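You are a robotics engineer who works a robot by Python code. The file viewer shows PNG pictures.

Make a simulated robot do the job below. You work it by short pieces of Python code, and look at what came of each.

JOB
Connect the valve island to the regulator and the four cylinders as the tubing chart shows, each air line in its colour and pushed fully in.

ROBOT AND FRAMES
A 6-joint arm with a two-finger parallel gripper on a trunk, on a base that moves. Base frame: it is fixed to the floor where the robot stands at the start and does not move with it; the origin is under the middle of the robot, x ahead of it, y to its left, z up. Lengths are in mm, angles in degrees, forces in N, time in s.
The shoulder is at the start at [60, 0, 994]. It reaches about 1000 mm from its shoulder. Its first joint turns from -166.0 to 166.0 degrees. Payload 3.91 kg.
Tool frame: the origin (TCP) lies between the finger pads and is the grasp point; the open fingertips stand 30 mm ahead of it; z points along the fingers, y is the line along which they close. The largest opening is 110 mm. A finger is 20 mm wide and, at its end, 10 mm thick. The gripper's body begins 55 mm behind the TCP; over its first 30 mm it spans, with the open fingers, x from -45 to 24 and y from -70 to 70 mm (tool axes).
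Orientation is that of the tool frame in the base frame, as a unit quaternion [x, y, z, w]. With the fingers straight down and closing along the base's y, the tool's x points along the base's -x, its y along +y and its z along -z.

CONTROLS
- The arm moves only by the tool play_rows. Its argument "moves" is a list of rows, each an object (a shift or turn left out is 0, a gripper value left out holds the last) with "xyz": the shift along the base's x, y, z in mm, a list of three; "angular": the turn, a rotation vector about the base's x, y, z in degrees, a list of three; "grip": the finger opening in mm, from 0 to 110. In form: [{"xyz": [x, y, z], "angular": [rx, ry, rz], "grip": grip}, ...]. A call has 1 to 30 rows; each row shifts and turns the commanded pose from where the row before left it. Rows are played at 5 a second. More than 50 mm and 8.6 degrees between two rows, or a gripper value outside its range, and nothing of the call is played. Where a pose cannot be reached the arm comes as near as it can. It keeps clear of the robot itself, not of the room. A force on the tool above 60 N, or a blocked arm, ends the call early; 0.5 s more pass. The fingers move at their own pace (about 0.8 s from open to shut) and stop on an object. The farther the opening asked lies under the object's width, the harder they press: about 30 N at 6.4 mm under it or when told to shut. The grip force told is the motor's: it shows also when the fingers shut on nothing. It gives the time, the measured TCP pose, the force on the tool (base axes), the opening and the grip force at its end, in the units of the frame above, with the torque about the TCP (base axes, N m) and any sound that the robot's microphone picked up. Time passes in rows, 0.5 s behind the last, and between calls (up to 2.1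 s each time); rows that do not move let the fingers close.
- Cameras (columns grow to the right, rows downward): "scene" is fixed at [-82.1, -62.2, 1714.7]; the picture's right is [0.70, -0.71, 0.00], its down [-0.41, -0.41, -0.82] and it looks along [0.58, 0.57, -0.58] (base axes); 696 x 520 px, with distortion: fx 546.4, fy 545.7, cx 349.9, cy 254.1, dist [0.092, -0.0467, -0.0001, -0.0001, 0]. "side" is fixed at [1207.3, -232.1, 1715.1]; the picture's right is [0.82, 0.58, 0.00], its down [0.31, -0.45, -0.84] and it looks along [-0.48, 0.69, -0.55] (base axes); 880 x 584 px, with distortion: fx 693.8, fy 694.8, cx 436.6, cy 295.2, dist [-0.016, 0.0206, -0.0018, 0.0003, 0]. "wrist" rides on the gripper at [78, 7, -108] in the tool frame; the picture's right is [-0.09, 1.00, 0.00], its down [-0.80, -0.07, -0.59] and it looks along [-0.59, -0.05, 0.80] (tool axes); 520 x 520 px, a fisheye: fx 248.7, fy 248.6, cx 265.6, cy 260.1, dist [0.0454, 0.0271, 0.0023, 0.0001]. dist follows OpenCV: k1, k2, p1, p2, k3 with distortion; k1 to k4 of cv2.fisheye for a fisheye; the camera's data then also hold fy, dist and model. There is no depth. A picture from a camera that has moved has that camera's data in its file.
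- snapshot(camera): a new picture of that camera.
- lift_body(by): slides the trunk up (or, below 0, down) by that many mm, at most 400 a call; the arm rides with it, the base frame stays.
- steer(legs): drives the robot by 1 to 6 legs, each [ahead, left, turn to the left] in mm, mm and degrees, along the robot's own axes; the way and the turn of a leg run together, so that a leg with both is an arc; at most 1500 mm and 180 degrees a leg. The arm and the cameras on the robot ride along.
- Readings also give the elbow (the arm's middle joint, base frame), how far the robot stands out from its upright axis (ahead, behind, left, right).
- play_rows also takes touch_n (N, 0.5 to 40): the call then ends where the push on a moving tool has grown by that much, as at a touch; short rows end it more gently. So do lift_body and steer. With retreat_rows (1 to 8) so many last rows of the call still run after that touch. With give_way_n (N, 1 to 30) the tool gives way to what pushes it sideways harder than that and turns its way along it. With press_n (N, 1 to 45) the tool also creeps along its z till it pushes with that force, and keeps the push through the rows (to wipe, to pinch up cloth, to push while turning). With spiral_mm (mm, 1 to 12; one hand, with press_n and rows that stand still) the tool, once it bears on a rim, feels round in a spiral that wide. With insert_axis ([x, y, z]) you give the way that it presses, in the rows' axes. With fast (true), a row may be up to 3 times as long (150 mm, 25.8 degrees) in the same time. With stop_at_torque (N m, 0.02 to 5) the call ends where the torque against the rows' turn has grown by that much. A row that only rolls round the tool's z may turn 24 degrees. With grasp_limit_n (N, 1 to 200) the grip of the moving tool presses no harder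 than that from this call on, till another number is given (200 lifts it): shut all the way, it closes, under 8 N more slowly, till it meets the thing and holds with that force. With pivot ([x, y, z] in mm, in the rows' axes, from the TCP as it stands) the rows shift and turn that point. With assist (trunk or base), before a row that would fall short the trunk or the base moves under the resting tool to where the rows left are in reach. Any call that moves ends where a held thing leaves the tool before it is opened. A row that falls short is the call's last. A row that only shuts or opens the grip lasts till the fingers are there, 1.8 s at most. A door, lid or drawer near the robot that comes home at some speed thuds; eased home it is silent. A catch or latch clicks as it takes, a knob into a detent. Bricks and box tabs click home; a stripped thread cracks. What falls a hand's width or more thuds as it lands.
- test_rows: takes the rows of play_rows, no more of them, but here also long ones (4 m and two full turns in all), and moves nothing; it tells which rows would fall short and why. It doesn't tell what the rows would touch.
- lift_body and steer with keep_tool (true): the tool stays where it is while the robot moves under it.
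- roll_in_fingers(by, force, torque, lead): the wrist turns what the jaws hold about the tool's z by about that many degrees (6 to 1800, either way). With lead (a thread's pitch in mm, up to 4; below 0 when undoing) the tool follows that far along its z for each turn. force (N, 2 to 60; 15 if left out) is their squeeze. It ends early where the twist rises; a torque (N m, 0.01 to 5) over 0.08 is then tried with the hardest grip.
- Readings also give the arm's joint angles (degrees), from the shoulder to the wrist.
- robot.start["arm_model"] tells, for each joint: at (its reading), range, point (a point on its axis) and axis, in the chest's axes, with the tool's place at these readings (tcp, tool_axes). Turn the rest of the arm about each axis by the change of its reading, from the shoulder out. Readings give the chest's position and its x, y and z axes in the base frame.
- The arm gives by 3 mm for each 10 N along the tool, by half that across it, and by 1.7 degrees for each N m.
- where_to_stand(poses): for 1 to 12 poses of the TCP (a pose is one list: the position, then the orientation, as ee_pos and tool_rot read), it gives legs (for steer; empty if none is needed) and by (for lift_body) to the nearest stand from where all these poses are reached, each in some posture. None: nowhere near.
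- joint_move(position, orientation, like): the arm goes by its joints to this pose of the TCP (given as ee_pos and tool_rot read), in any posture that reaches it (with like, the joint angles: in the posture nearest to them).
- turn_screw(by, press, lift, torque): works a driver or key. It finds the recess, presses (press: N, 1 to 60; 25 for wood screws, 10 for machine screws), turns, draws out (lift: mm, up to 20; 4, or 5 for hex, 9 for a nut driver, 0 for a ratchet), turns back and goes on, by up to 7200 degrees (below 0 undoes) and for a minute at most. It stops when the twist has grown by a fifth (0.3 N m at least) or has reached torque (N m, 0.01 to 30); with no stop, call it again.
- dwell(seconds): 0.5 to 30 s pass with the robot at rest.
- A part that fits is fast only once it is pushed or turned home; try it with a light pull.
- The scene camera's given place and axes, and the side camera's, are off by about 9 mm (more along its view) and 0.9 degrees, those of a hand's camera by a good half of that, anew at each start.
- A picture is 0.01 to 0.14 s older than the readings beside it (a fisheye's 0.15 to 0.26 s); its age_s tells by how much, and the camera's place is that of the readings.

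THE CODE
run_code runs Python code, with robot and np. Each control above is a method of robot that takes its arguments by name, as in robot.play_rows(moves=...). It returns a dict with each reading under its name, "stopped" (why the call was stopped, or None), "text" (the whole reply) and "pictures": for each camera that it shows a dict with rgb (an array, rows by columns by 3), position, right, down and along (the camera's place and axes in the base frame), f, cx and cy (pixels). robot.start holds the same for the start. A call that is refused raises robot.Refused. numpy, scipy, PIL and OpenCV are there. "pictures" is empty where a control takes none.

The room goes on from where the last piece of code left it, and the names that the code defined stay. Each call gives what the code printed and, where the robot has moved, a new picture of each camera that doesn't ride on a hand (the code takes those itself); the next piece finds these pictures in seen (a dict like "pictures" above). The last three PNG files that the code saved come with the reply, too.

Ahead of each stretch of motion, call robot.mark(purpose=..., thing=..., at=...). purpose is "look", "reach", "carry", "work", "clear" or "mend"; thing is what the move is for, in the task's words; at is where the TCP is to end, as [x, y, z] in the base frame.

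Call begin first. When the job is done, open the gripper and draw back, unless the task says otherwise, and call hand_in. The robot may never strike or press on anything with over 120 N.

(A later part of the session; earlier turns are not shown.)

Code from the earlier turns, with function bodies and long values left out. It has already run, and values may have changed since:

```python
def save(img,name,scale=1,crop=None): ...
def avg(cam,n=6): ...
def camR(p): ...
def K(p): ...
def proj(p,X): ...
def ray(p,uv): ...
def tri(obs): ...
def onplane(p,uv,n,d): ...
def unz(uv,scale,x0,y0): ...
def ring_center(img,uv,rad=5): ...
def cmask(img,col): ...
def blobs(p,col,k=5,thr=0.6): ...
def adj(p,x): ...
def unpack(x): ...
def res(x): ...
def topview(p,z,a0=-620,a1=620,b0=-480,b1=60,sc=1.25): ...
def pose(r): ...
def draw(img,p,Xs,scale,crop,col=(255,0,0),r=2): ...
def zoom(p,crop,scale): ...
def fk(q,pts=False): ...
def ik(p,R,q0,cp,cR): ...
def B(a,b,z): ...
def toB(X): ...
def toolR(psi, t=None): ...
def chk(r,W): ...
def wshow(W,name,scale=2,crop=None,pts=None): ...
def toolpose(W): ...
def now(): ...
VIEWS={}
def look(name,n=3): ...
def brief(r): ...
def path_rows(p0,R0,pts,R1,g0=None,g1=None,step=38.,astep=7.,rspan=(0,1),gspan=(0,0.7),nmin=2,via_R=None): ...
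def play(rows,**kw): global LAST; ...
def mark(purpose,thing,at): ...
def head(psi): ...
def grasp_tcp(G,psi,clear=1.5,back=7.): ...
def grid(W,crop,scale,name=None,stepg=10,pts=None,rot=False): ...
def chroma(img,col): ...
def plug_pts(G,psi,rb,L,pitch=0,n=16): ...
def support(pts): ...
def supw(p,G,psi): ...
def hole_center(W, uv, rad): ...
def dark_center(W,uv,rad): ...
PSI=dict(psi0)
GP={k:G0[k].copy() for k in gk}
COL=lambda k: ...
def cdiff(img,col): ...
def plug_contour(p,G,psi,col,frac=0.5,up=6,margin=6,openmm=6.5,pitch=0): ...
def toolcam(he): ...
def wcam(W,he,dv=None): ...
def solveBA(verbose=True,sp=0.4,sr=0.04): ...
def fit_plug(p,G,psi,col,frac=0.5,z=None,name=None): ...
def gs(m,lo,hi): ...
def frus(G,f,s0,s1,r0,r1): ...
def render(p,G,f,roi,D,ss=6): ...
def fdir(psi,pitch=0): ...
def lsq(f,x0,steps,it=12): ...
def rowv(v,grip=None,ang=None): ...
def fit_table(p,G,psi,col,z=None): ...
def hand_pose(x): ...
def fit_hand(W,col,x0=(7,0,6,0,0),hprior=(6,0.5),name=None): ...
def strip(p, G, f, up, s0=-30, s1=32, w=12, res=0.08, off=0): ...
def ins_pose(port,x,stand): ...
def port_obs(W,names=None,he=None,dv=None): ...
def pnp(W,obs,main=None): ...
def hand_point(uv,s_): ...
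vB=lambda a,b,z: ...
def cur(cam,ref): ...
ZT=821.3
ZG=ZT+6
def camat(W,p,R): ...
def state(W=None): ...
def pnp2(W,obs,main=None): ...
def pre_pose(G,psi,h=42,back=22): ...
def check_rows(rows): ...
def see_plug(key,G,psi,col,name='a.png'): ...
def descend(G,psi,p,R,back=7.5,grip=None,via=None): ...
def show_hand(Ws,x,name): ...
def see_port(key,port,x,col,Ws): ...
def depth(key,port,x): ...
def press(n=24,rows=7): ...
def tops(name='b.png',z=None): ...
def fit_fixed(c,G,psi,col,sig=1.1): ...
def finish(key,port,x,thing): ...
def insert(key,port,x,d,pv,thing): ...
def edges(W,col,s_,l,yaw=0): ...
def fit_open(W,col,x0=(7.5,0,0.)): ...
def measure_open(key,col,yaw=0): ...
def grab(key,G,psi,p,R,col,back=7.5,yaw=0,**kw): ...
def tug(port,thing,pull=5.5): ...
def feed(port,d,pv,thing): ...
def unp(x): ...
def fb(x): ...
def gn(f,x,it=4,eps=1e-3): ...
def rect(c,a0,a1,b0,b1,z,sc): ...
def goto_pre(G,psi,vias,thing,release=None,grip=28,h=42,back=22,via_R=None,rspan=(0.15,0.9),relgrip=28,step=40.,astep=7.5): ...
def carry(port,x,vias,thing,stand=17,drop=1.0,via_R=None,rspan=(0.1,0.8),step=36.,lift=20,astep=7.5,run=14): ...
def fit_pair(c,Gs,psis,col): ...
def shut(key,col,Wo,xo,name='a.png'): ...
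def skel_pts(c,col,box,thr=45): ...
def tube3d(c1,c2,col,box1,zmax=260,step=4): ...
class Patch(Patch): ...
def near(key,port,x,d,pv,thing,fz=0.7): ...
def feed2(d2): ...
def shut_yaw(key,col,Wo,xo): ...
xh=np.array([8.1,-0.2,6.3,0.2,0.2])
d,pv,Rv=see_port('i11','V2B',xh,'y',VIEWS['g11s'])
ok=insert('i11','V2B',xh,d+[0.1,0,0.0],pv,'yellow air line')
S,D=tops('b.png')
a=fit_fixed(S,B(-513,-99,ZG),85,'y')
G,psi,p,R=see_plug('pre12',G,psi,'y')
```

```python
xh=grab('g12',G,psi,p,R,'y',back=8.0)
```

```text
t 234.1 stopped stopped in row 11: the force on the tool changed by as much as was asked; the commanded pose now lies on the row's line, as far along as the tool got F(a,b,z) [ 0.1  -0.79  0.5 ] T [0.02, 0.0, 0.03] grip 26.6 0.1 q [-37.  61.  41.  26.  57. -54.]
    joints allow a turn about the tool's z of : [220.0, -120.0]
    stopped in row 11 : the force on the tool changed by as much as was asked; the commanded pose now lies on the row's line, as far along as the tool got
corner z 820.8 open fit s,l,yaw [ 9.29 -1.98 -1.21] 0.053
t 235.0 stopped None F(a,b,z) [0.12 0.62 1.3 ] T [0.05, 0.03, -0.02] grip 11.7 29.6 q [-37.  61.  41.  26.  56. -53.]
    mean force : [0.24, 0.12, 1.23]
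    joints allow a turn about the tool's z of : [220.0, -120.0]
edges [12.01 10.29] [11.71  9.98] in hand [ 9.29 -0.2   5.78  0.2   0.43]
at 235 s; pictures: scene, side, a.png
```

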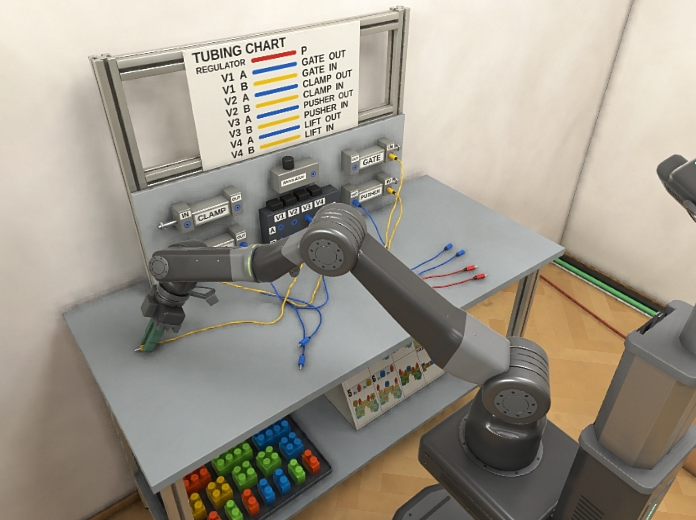

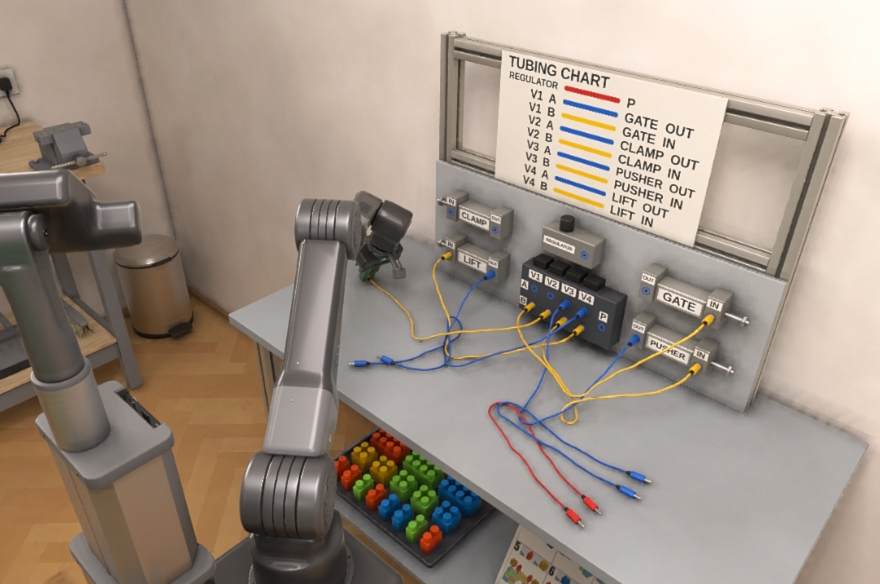

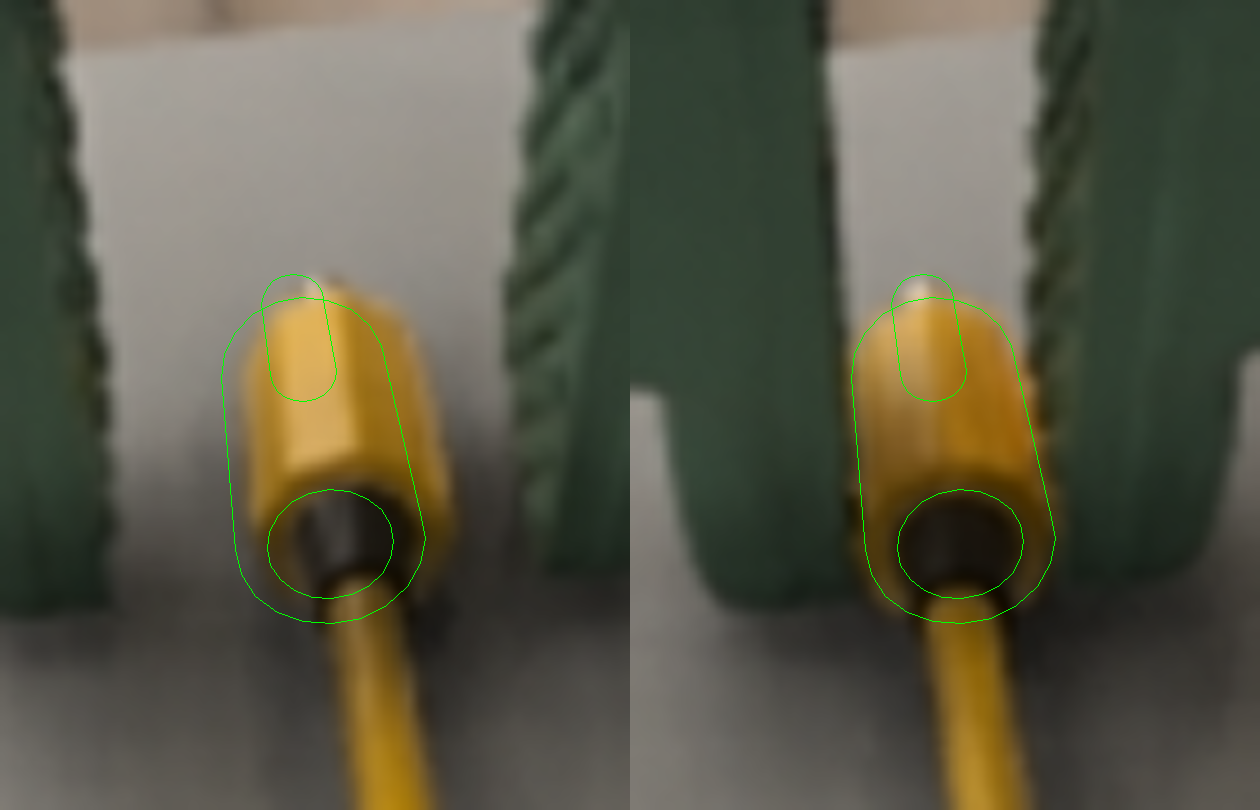

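```python
carry('CLAMP IN',xh,[(-478,-110,ZT+95),(-415,-100,ZT+182),(-345,-74,ZT+208)],'yellow air line',step=32,lift=22,rspan=(0.08,0.82))
d,pv,Rv=see_port('i12','CLAMP IN',xh,'y',VIEWS['g12s'])
```

```text
t 239.1 stopped None F(a,b,z) [-0.13  0.99 -0.3 ] T [0.01, 0.01, 0.03] grip 11.6 30.2 q [-36.  46.  46. -20.  63.  41.]
    mean force : [-0.2, 0.4, -0.32]
    joints allow a turn about the tool's z of : [130.0, -210.0]
pnp [-0.71  0.18  1.16  0.03  0.06 -0.  ] {'CLAMP IN': [0.0, 0.0], 'CLAMP OUT': [-0.2, 0.0], 'V1A': [0.0, -0.0], 'V2A': [0.1, -0.1]} 
tip to hole [ 1.27 16.28  1.42] axis yaw,pitch [-0.09  0.16] edges then/now [11.71  9.98] [12.07  9.62]
at 239 s; pictures: scene, side, a.png, b.png
```

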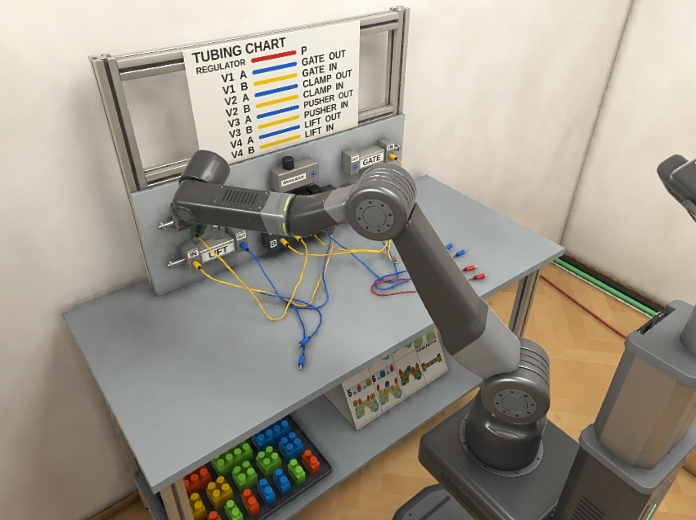

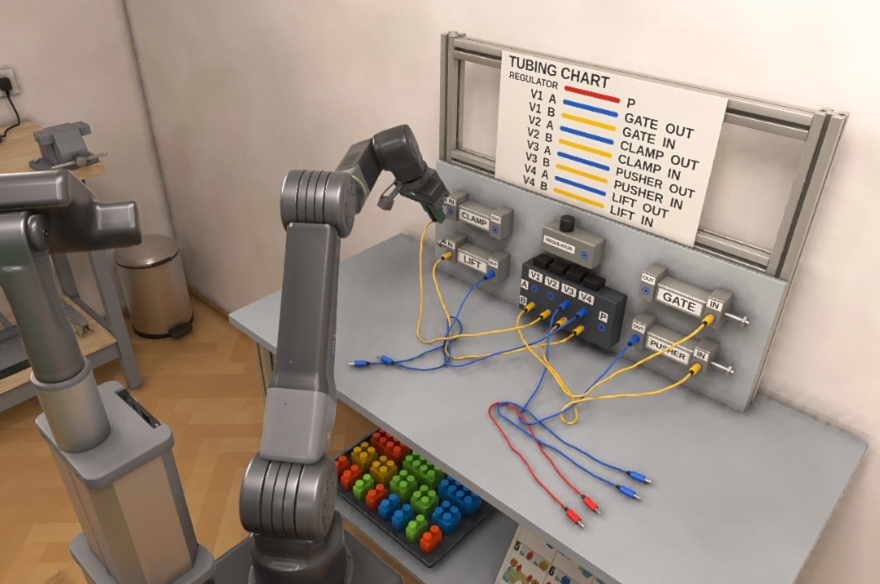

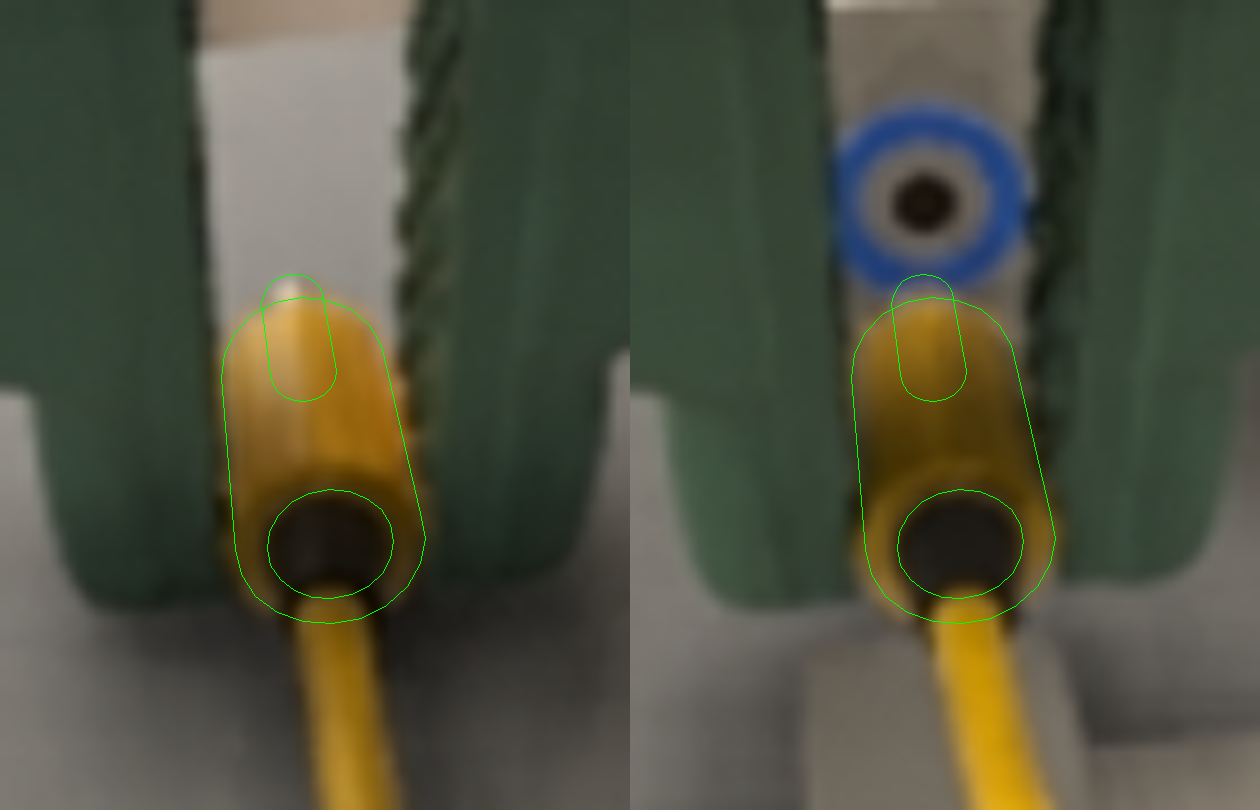

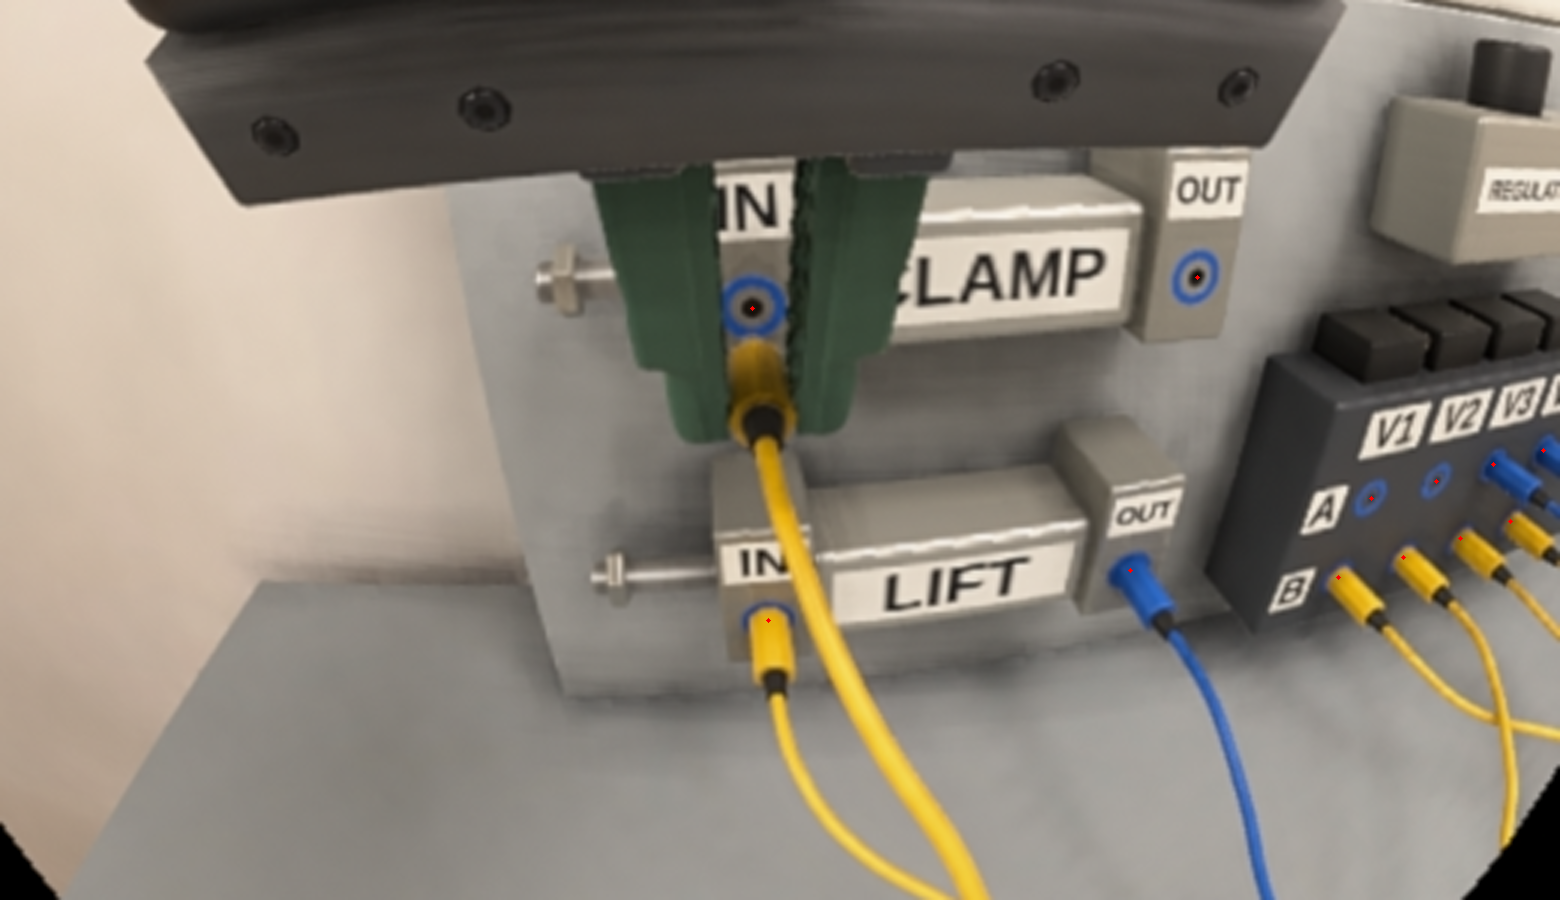

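```python
ok=insert('i12','CLAMP IN',xh,d+[0,0,0.0],pv,'yellow air line'); print(ok)
S,D=tops('b.png')
save(np.hstack([zoom(S,(240,265,350,380),8),zoom(D,(340,290,470,405),8)]),'c.png')
```

```text
t 241.7 stopped stopped in row 10: the force on the tool changed by as much as was asked; the commanded pose now lies on the row's line, as far along as the tool got F(a,b,z) [-1.24 -0.57 -0.3 ] T [0.04, 0.04, -0.02] grip 11.6 29.8 q [-34.  49.  40. -19.  66.  38.]
    joints allow a turn about the tool's z of : [130.0, -210.0]
    stopped in row 10 : the force on the tool changed by as much as was asked; the commanded pose now lies on the row's line, as far along as the tool got
   tip vs hole [ 0.5   8.17 -0.53] ['CLAMP OUT', 'V1A']
t 243.3 stopped None F(a,b,z) [  2.88 -23.53  -2.7 ] T [-0.5, -0.01, -0.07] grip 11.6 30.1 q [-34.  51.  36. -18.  68.  37.]
    mean force : [-0.34, -13.81, -1.52]
    joints allow a turn about the tool's z of : [130.0, -210.0]
    heard : snap
   tip vs hole [ 0.37 13.25 -0.32] ['CLAMP OUT', 'V1A']
t 244.4 stopped None F(a,b,z) [-1.78  6.63  0.6 ] T [0.22, -0.02, 0.04] grip 11.6 30.2 q [-34.  49.  39. -19.  66.  38.]
    mean force : [-0.64, 6.08, 0.89]
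    joints allow a turn about the tool's z of : [130.0, -210.0]
   tip vs hole [ 1.12 13.89 -0.8 ] ['CLAMP OUT', 'V1A']
True
at 244 s; pictures: scene, side, a.png, b.png, c.png
```

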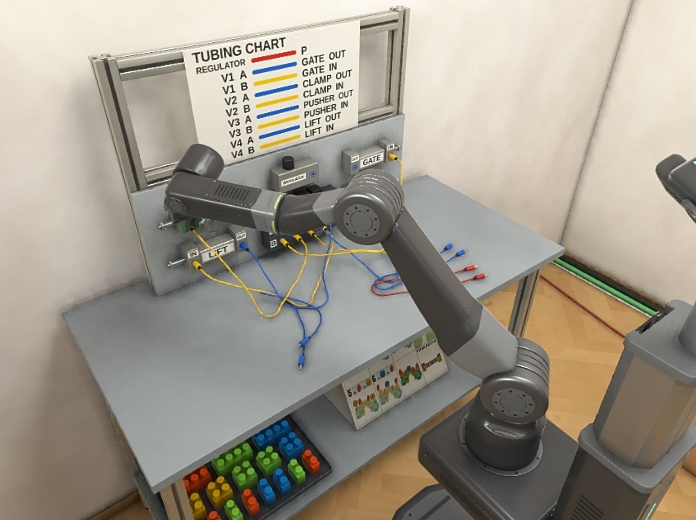

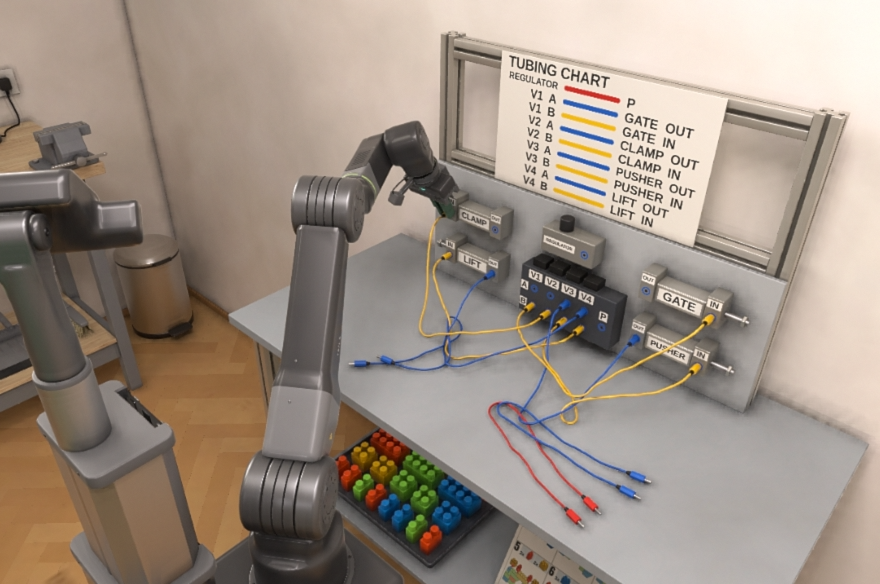

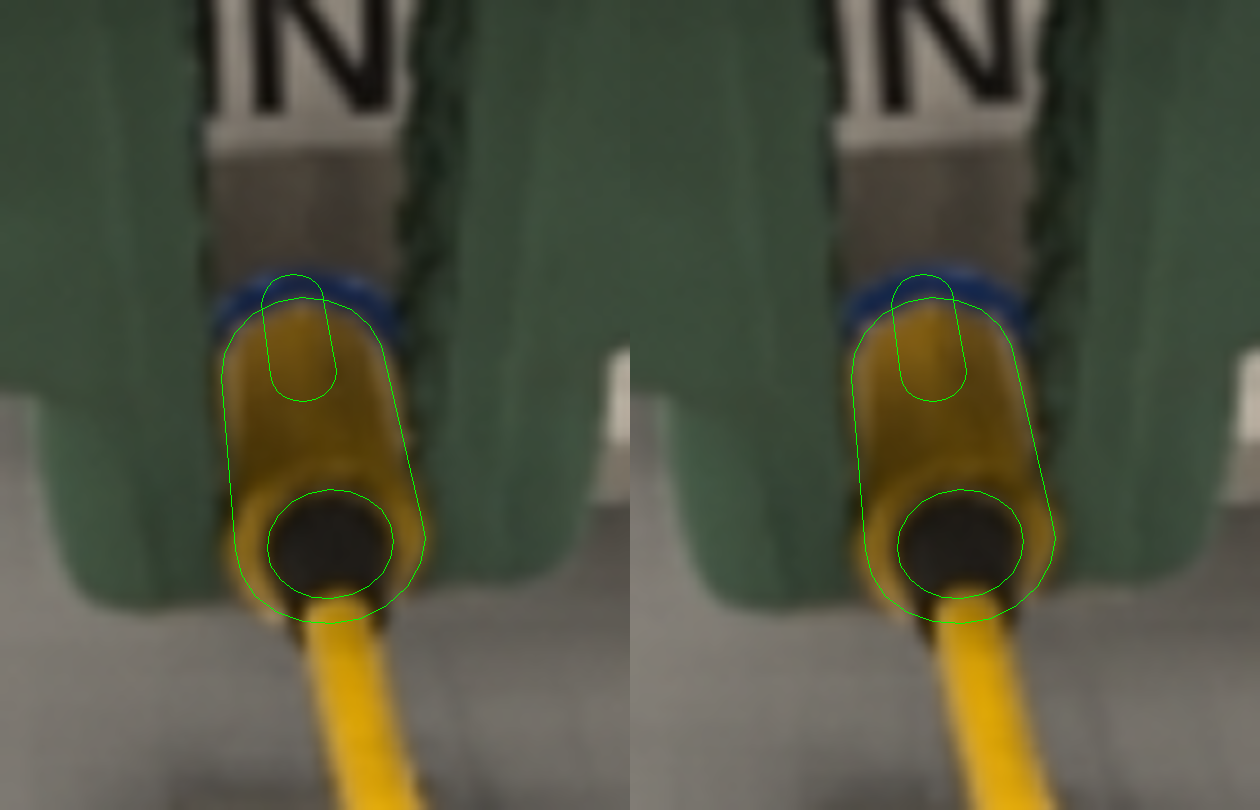

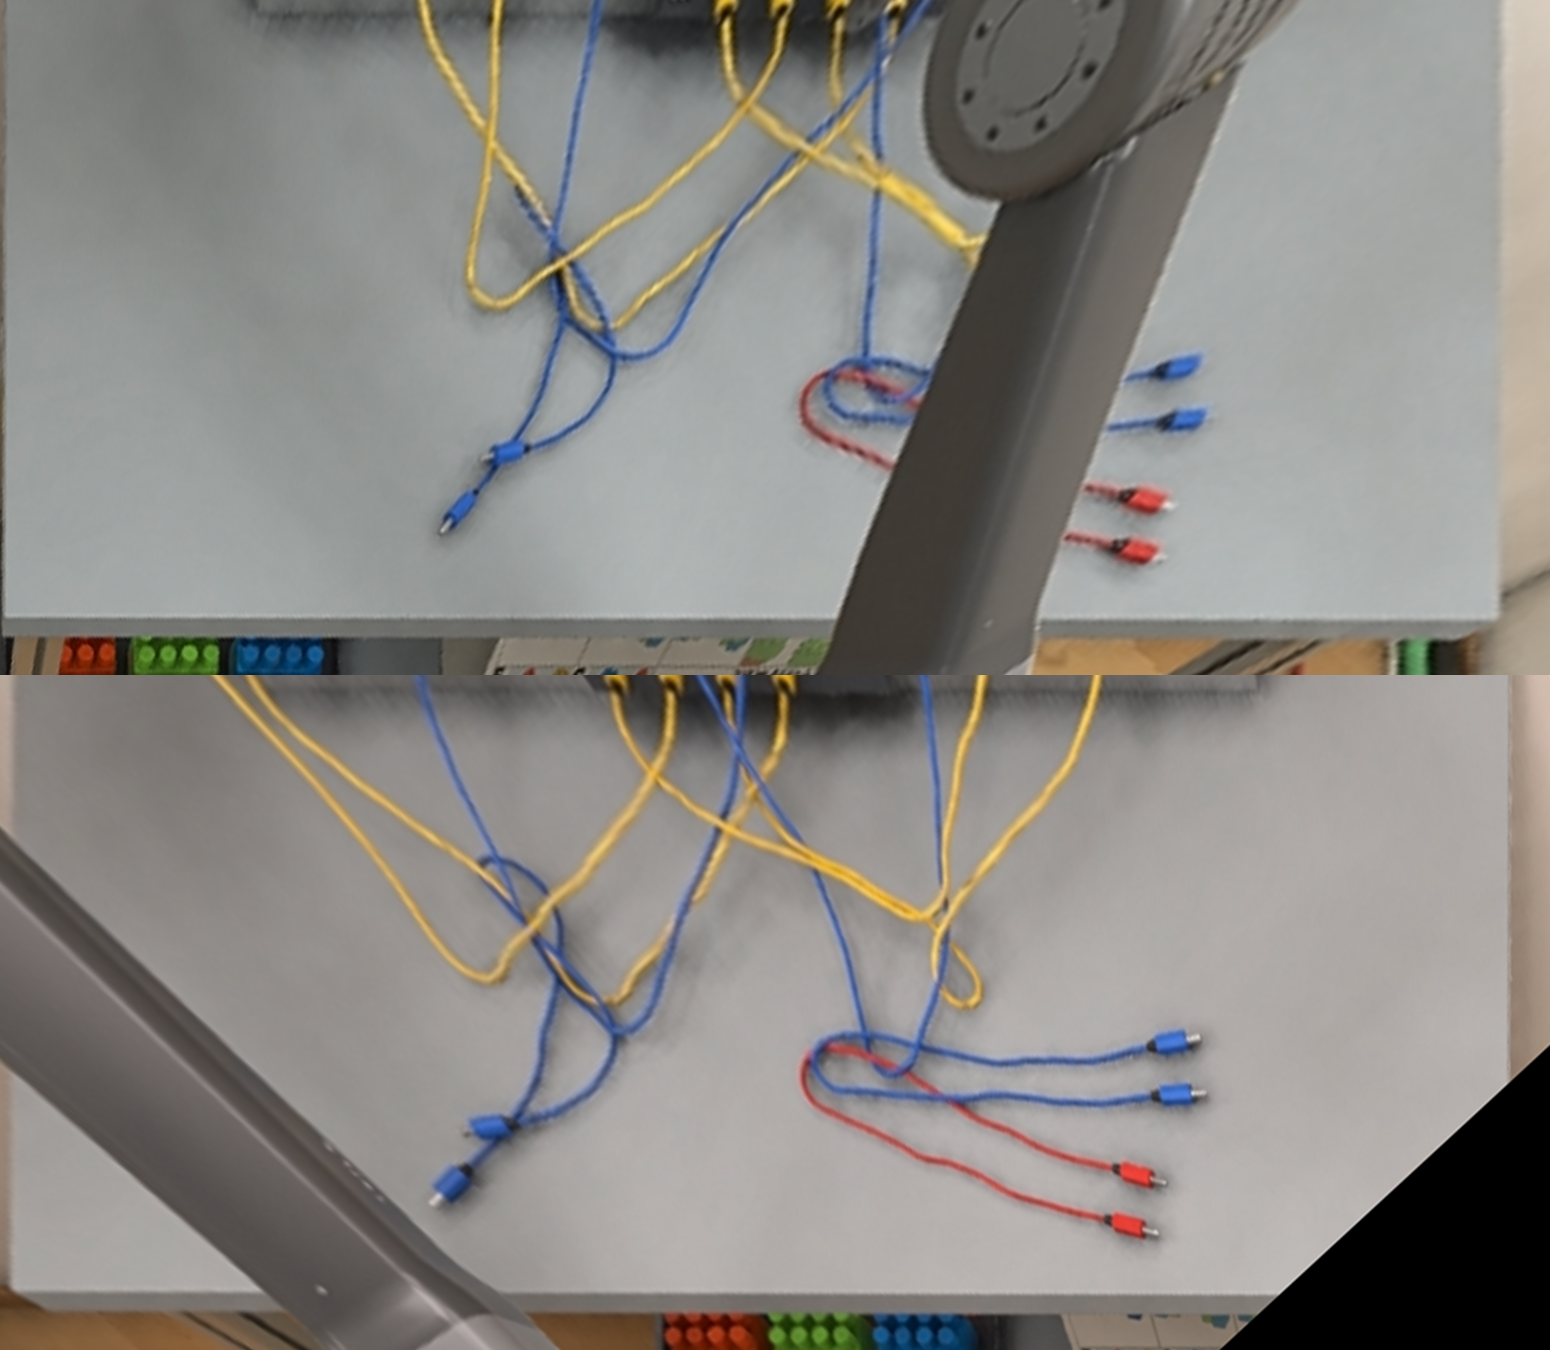

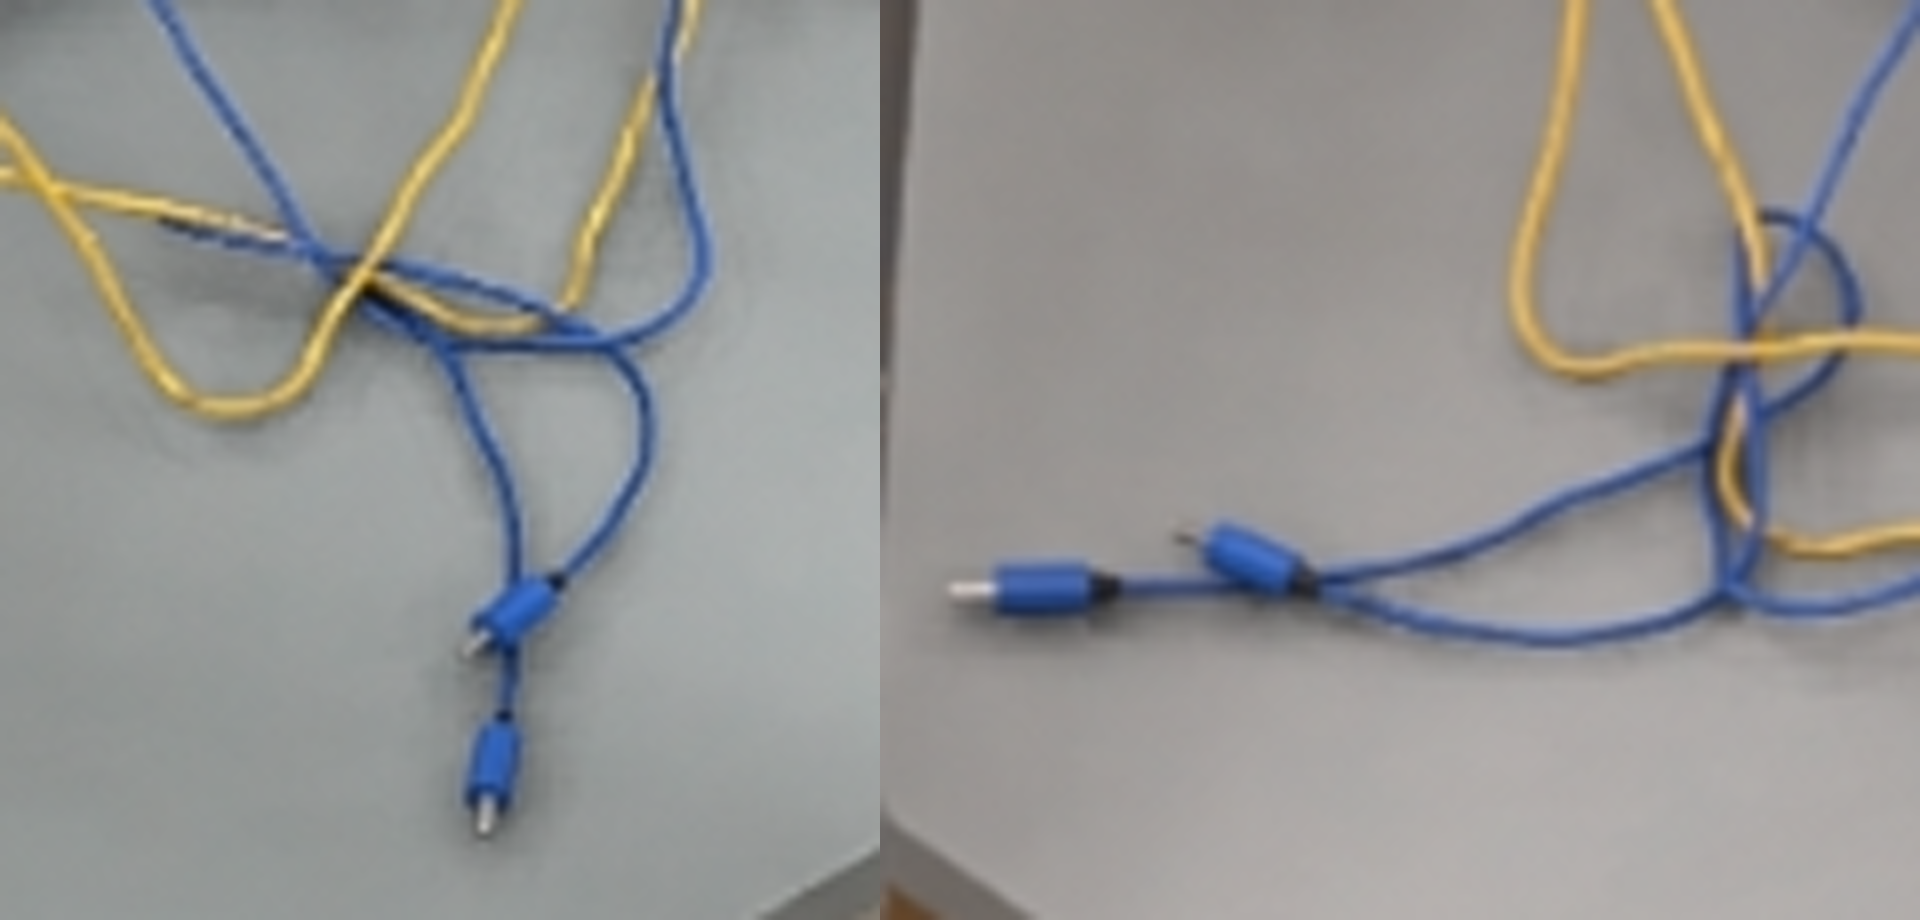

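```python
for nm,g,ps in (('B2b',B(-252,-348,ZG),138),('B2a',B(-215,-303,ZG),100)):
    a=fit_fixed(S,g,ps,'b'); b=fit_fixed(D,g,ps,'b'); print(nm,toB(a[0]),a[1:],toB(b[0]),b[1:])
    GP[nm]=(a[0]+b[0])/2; PSI[nm]=(a[1]+b[1])/2
save(np.hstack([rect(S,-300,-80,-390,-60,ZT+3,3.5),rect(D,-300,-80,-390,-60,ZT+3,3.5)]),'a.png')
W=look('now',4); wshow(W,'b.png',3,(0,0,520,300))
```

```text
B2b [-253.85 -350.08  827.3 ] (138.53983288820083, 0.037640384401113516) [-254.3  -349.57  827.3 ] (135.1752648321708, 0.019551648814487264)
B2a [-217.26 -305.1   827.3 ] (104.89256857469904, 0.09180069668679242) [-222.28 -305.37  827.3 ] (109.58299267123355, 0.10820518454732377)
at 244 s; pictures: a.png, b.png
```

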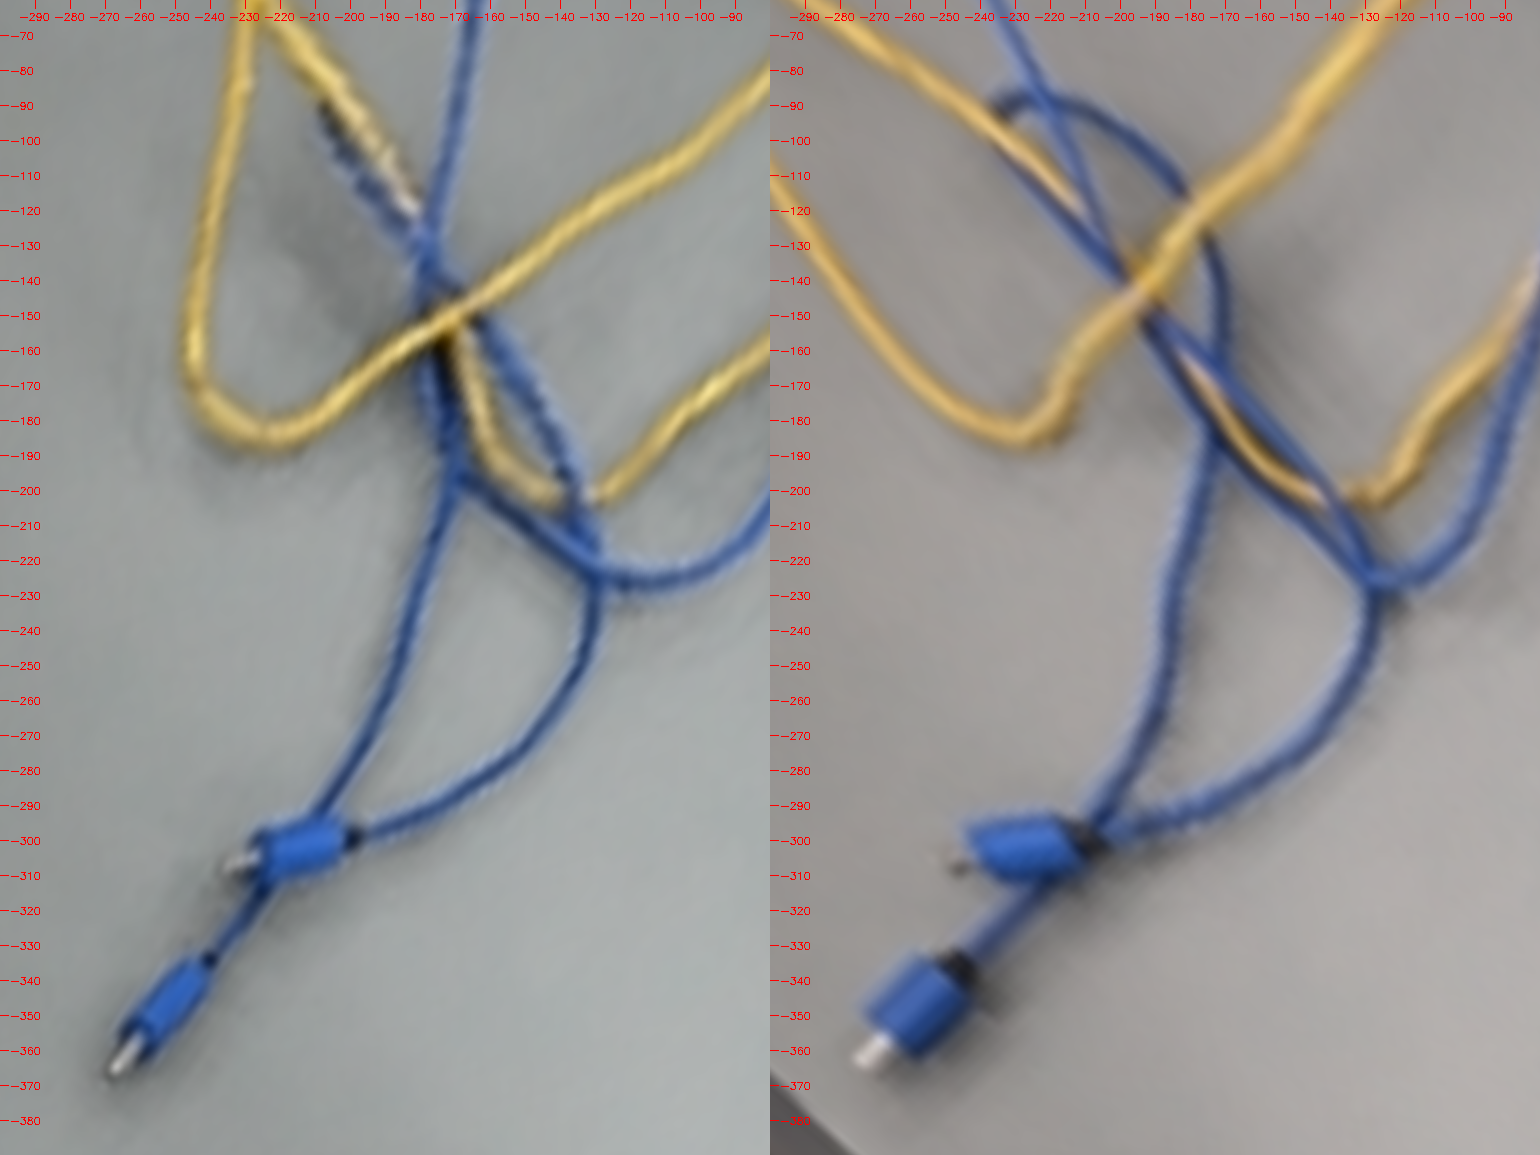

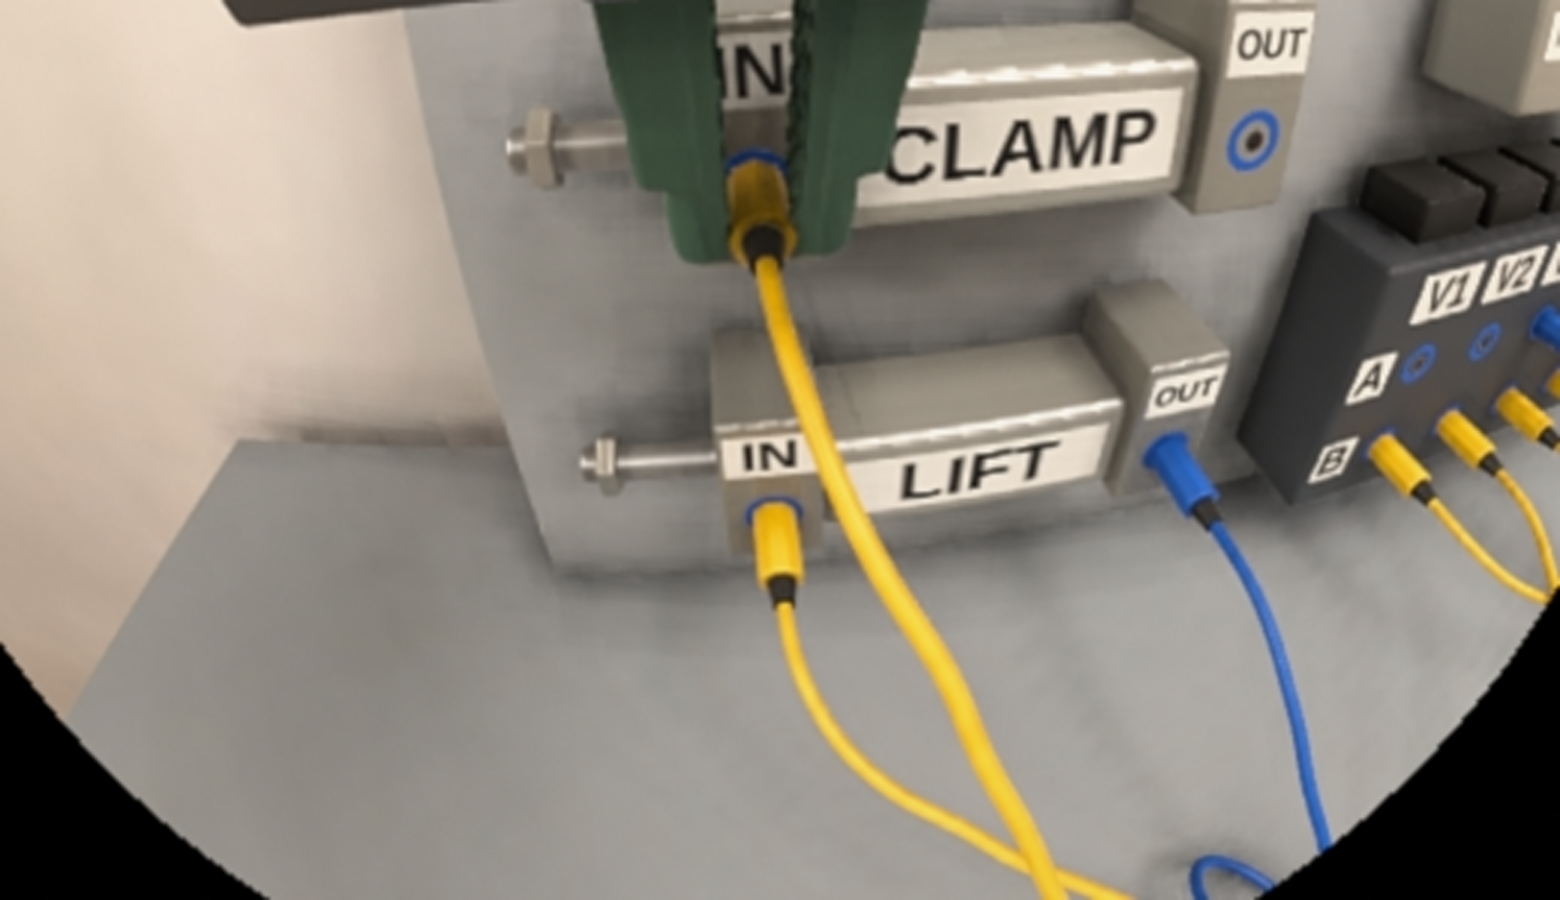

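```python
G,psi=GP['B2b'],137.
goto_pre(G,132,[(-325,-100,ZT+228),(-295,-215,ZT+180),(-248,-300,ZT+95)],'blue air line (for CLAMP OUT)',release='yellow air line in CLAMP IN',grip=28,relgrip=28,h=42,back=22,step=36,astep=8.4,rspan=(0.08,0.96))
G,psi,p,R=see_plug('pre13',G,psi,'b')
wshow(VIEWS['pre13'],'b.png',2,(0,0,520,520))
```

```text
t 247.2 stopped None F(a,b,z) [ 0.43 -0.95  0.1 ] T [-0.02, 0.0, 0.0] grip 27.4 0.0 q [-34.  49.  39. -19.  66.  38.]
    mean force : [-0.37, -0.09, 0.03]
    joints allow a turn about the tool's z of : [130.0, -210.0]
t 251.8 stopped None F(a,b,z) [-0.05  0.4  -0.1 ] T [-0.04, 0.01, -0.01] grip 27.4 0.0 q [ -24.   33.   85.   32.   75. -120.]
    joints allow a turn about the tool's z of : [290.0, -50.0]
ports [] [0. 0. 0. 0. 0. 0.] plug [-252.58 -348.69  827.3 ] 136.8 err 0.053 moved [1.5  1.13 0.  ]
at 252 s; pictures: scene, side, a.png, b.png
```

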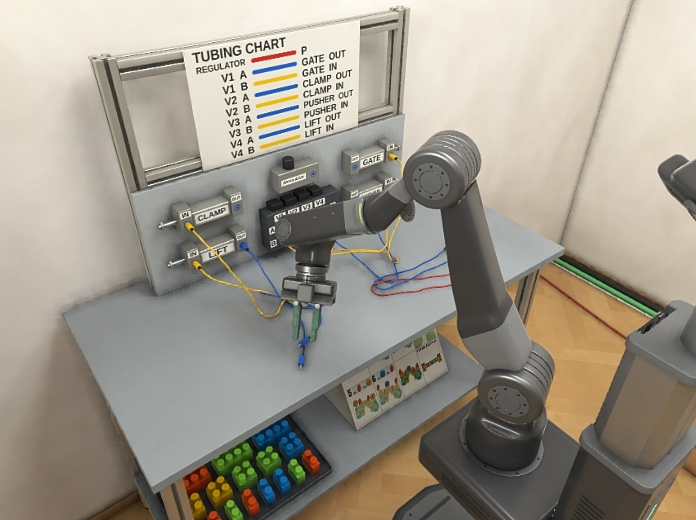

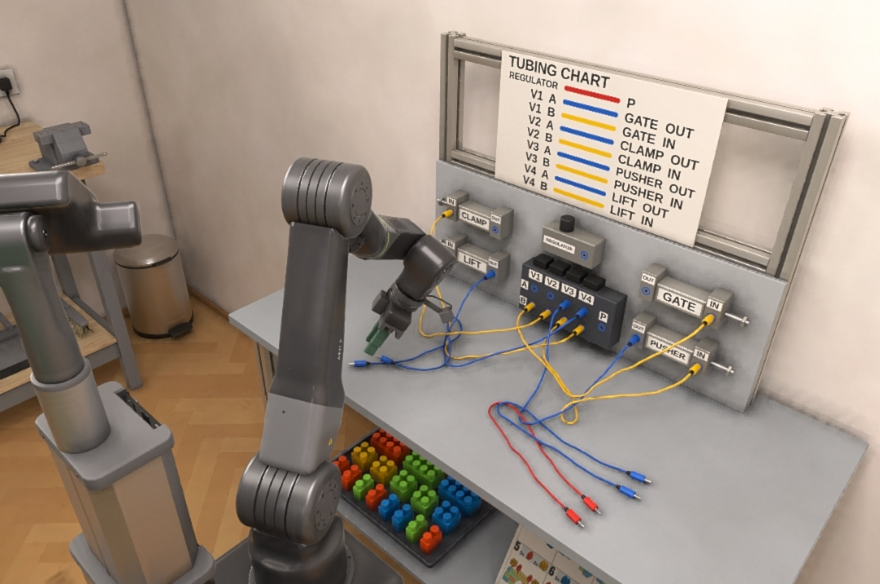

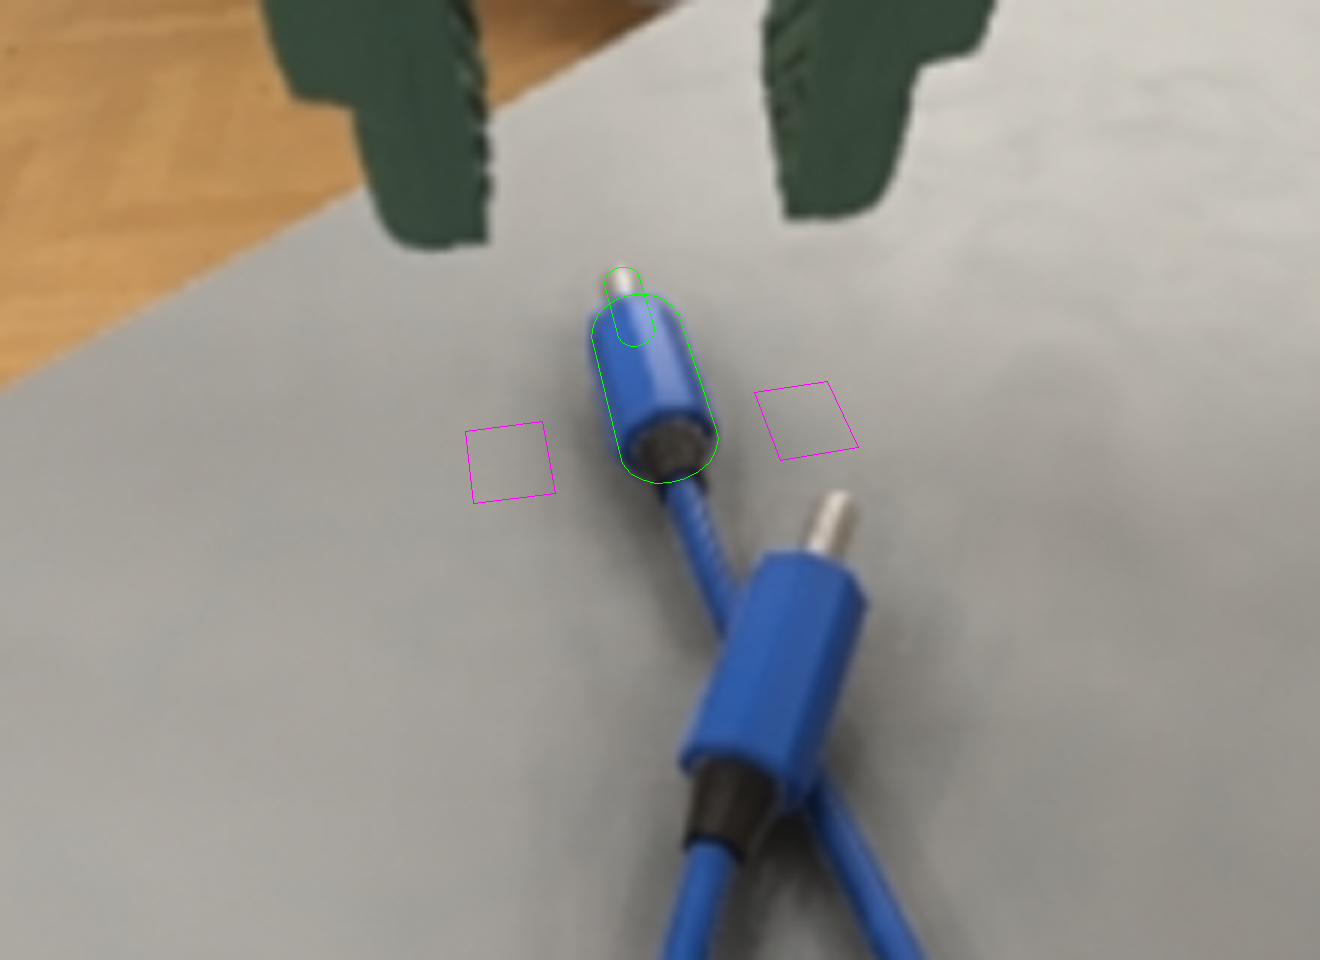

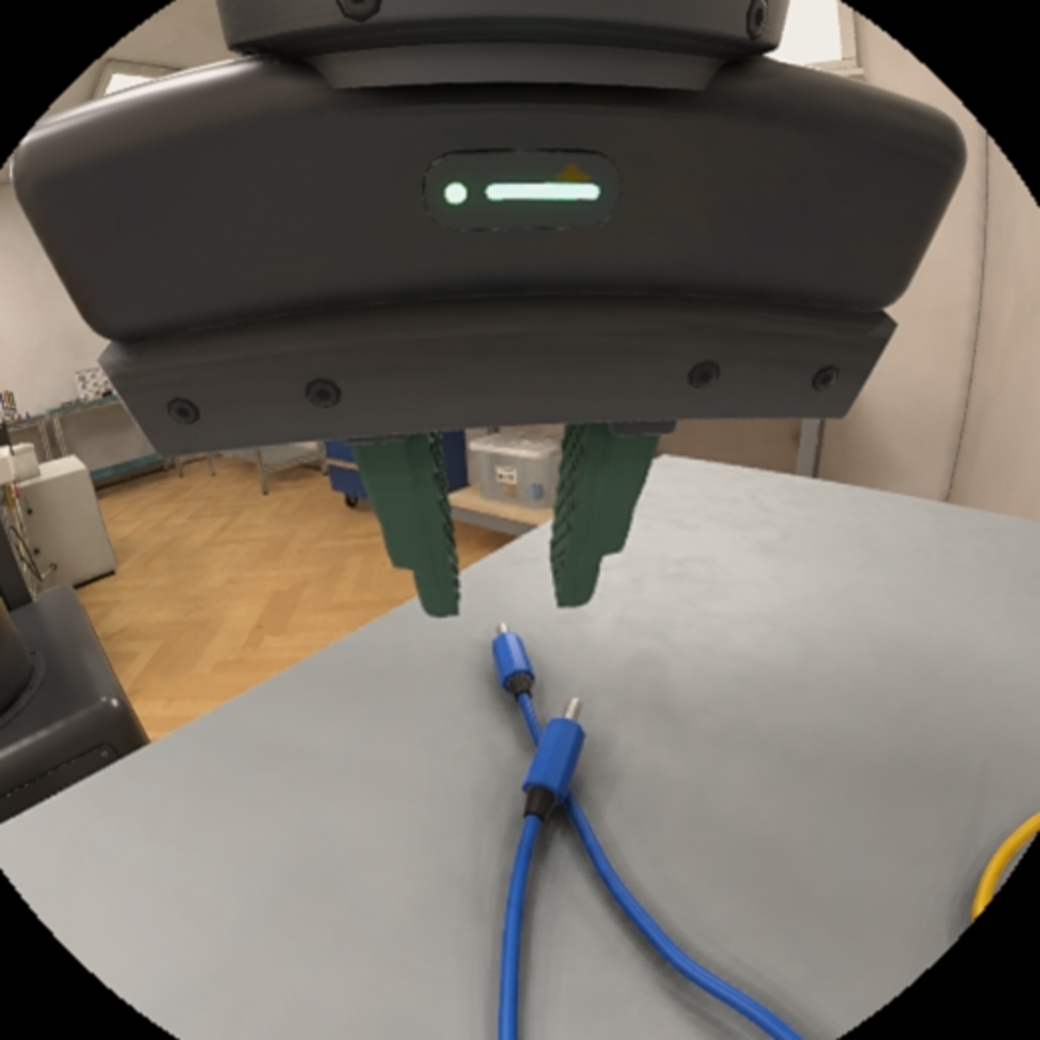

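```python
xh=grab('g13',G,psi,p,R,'b',back=7.7,yaw=2)
wshow(VIEWS.get('g13s',VIEWS['g13o']),'b.png',2,(0,0,520,520))
```

```text
t 255.2 stopped stopped in row 10: the force on the tool changed by as much as was asked; the commanded pose now lies on the row's line, as far along as the tool got F(a,b,z) [0.44 0.46 0.1 ] T [0.02, -0.01, -0.02] grip 27.4 0.1 q [ -26.   37.   87.   32.   70. -124.]
    joints allow a turn about the tool's z of : [290.0, -40.0]
    stopped in row 10 : the force on the tool changed by as much as was asked; the commanded pose now lies on the row's line, as far along as the tool got
corner z 820.8 open fit s,l,yaw [8.81 0.27 2.08] 0.086
t 255.9 stopped None F(a,b,z) [ 0.55 -0.33  1.6 ] T [-0.01, -0.02, 0.01] grip 11.3 30.0 q [ -26.   37.   87.   32.   70. -124.]
    mean force : [0.33, -0.6, 1.3]
    joints allow a turn about the tool's z of : [290.0, -40.0]
edges [11.98 10.17] [12.5  10.49] in hand [ 8.81 -0.2   6.47  0.2   0.98]
at 256 s; pictures: scene, side, a.png, b.png
```

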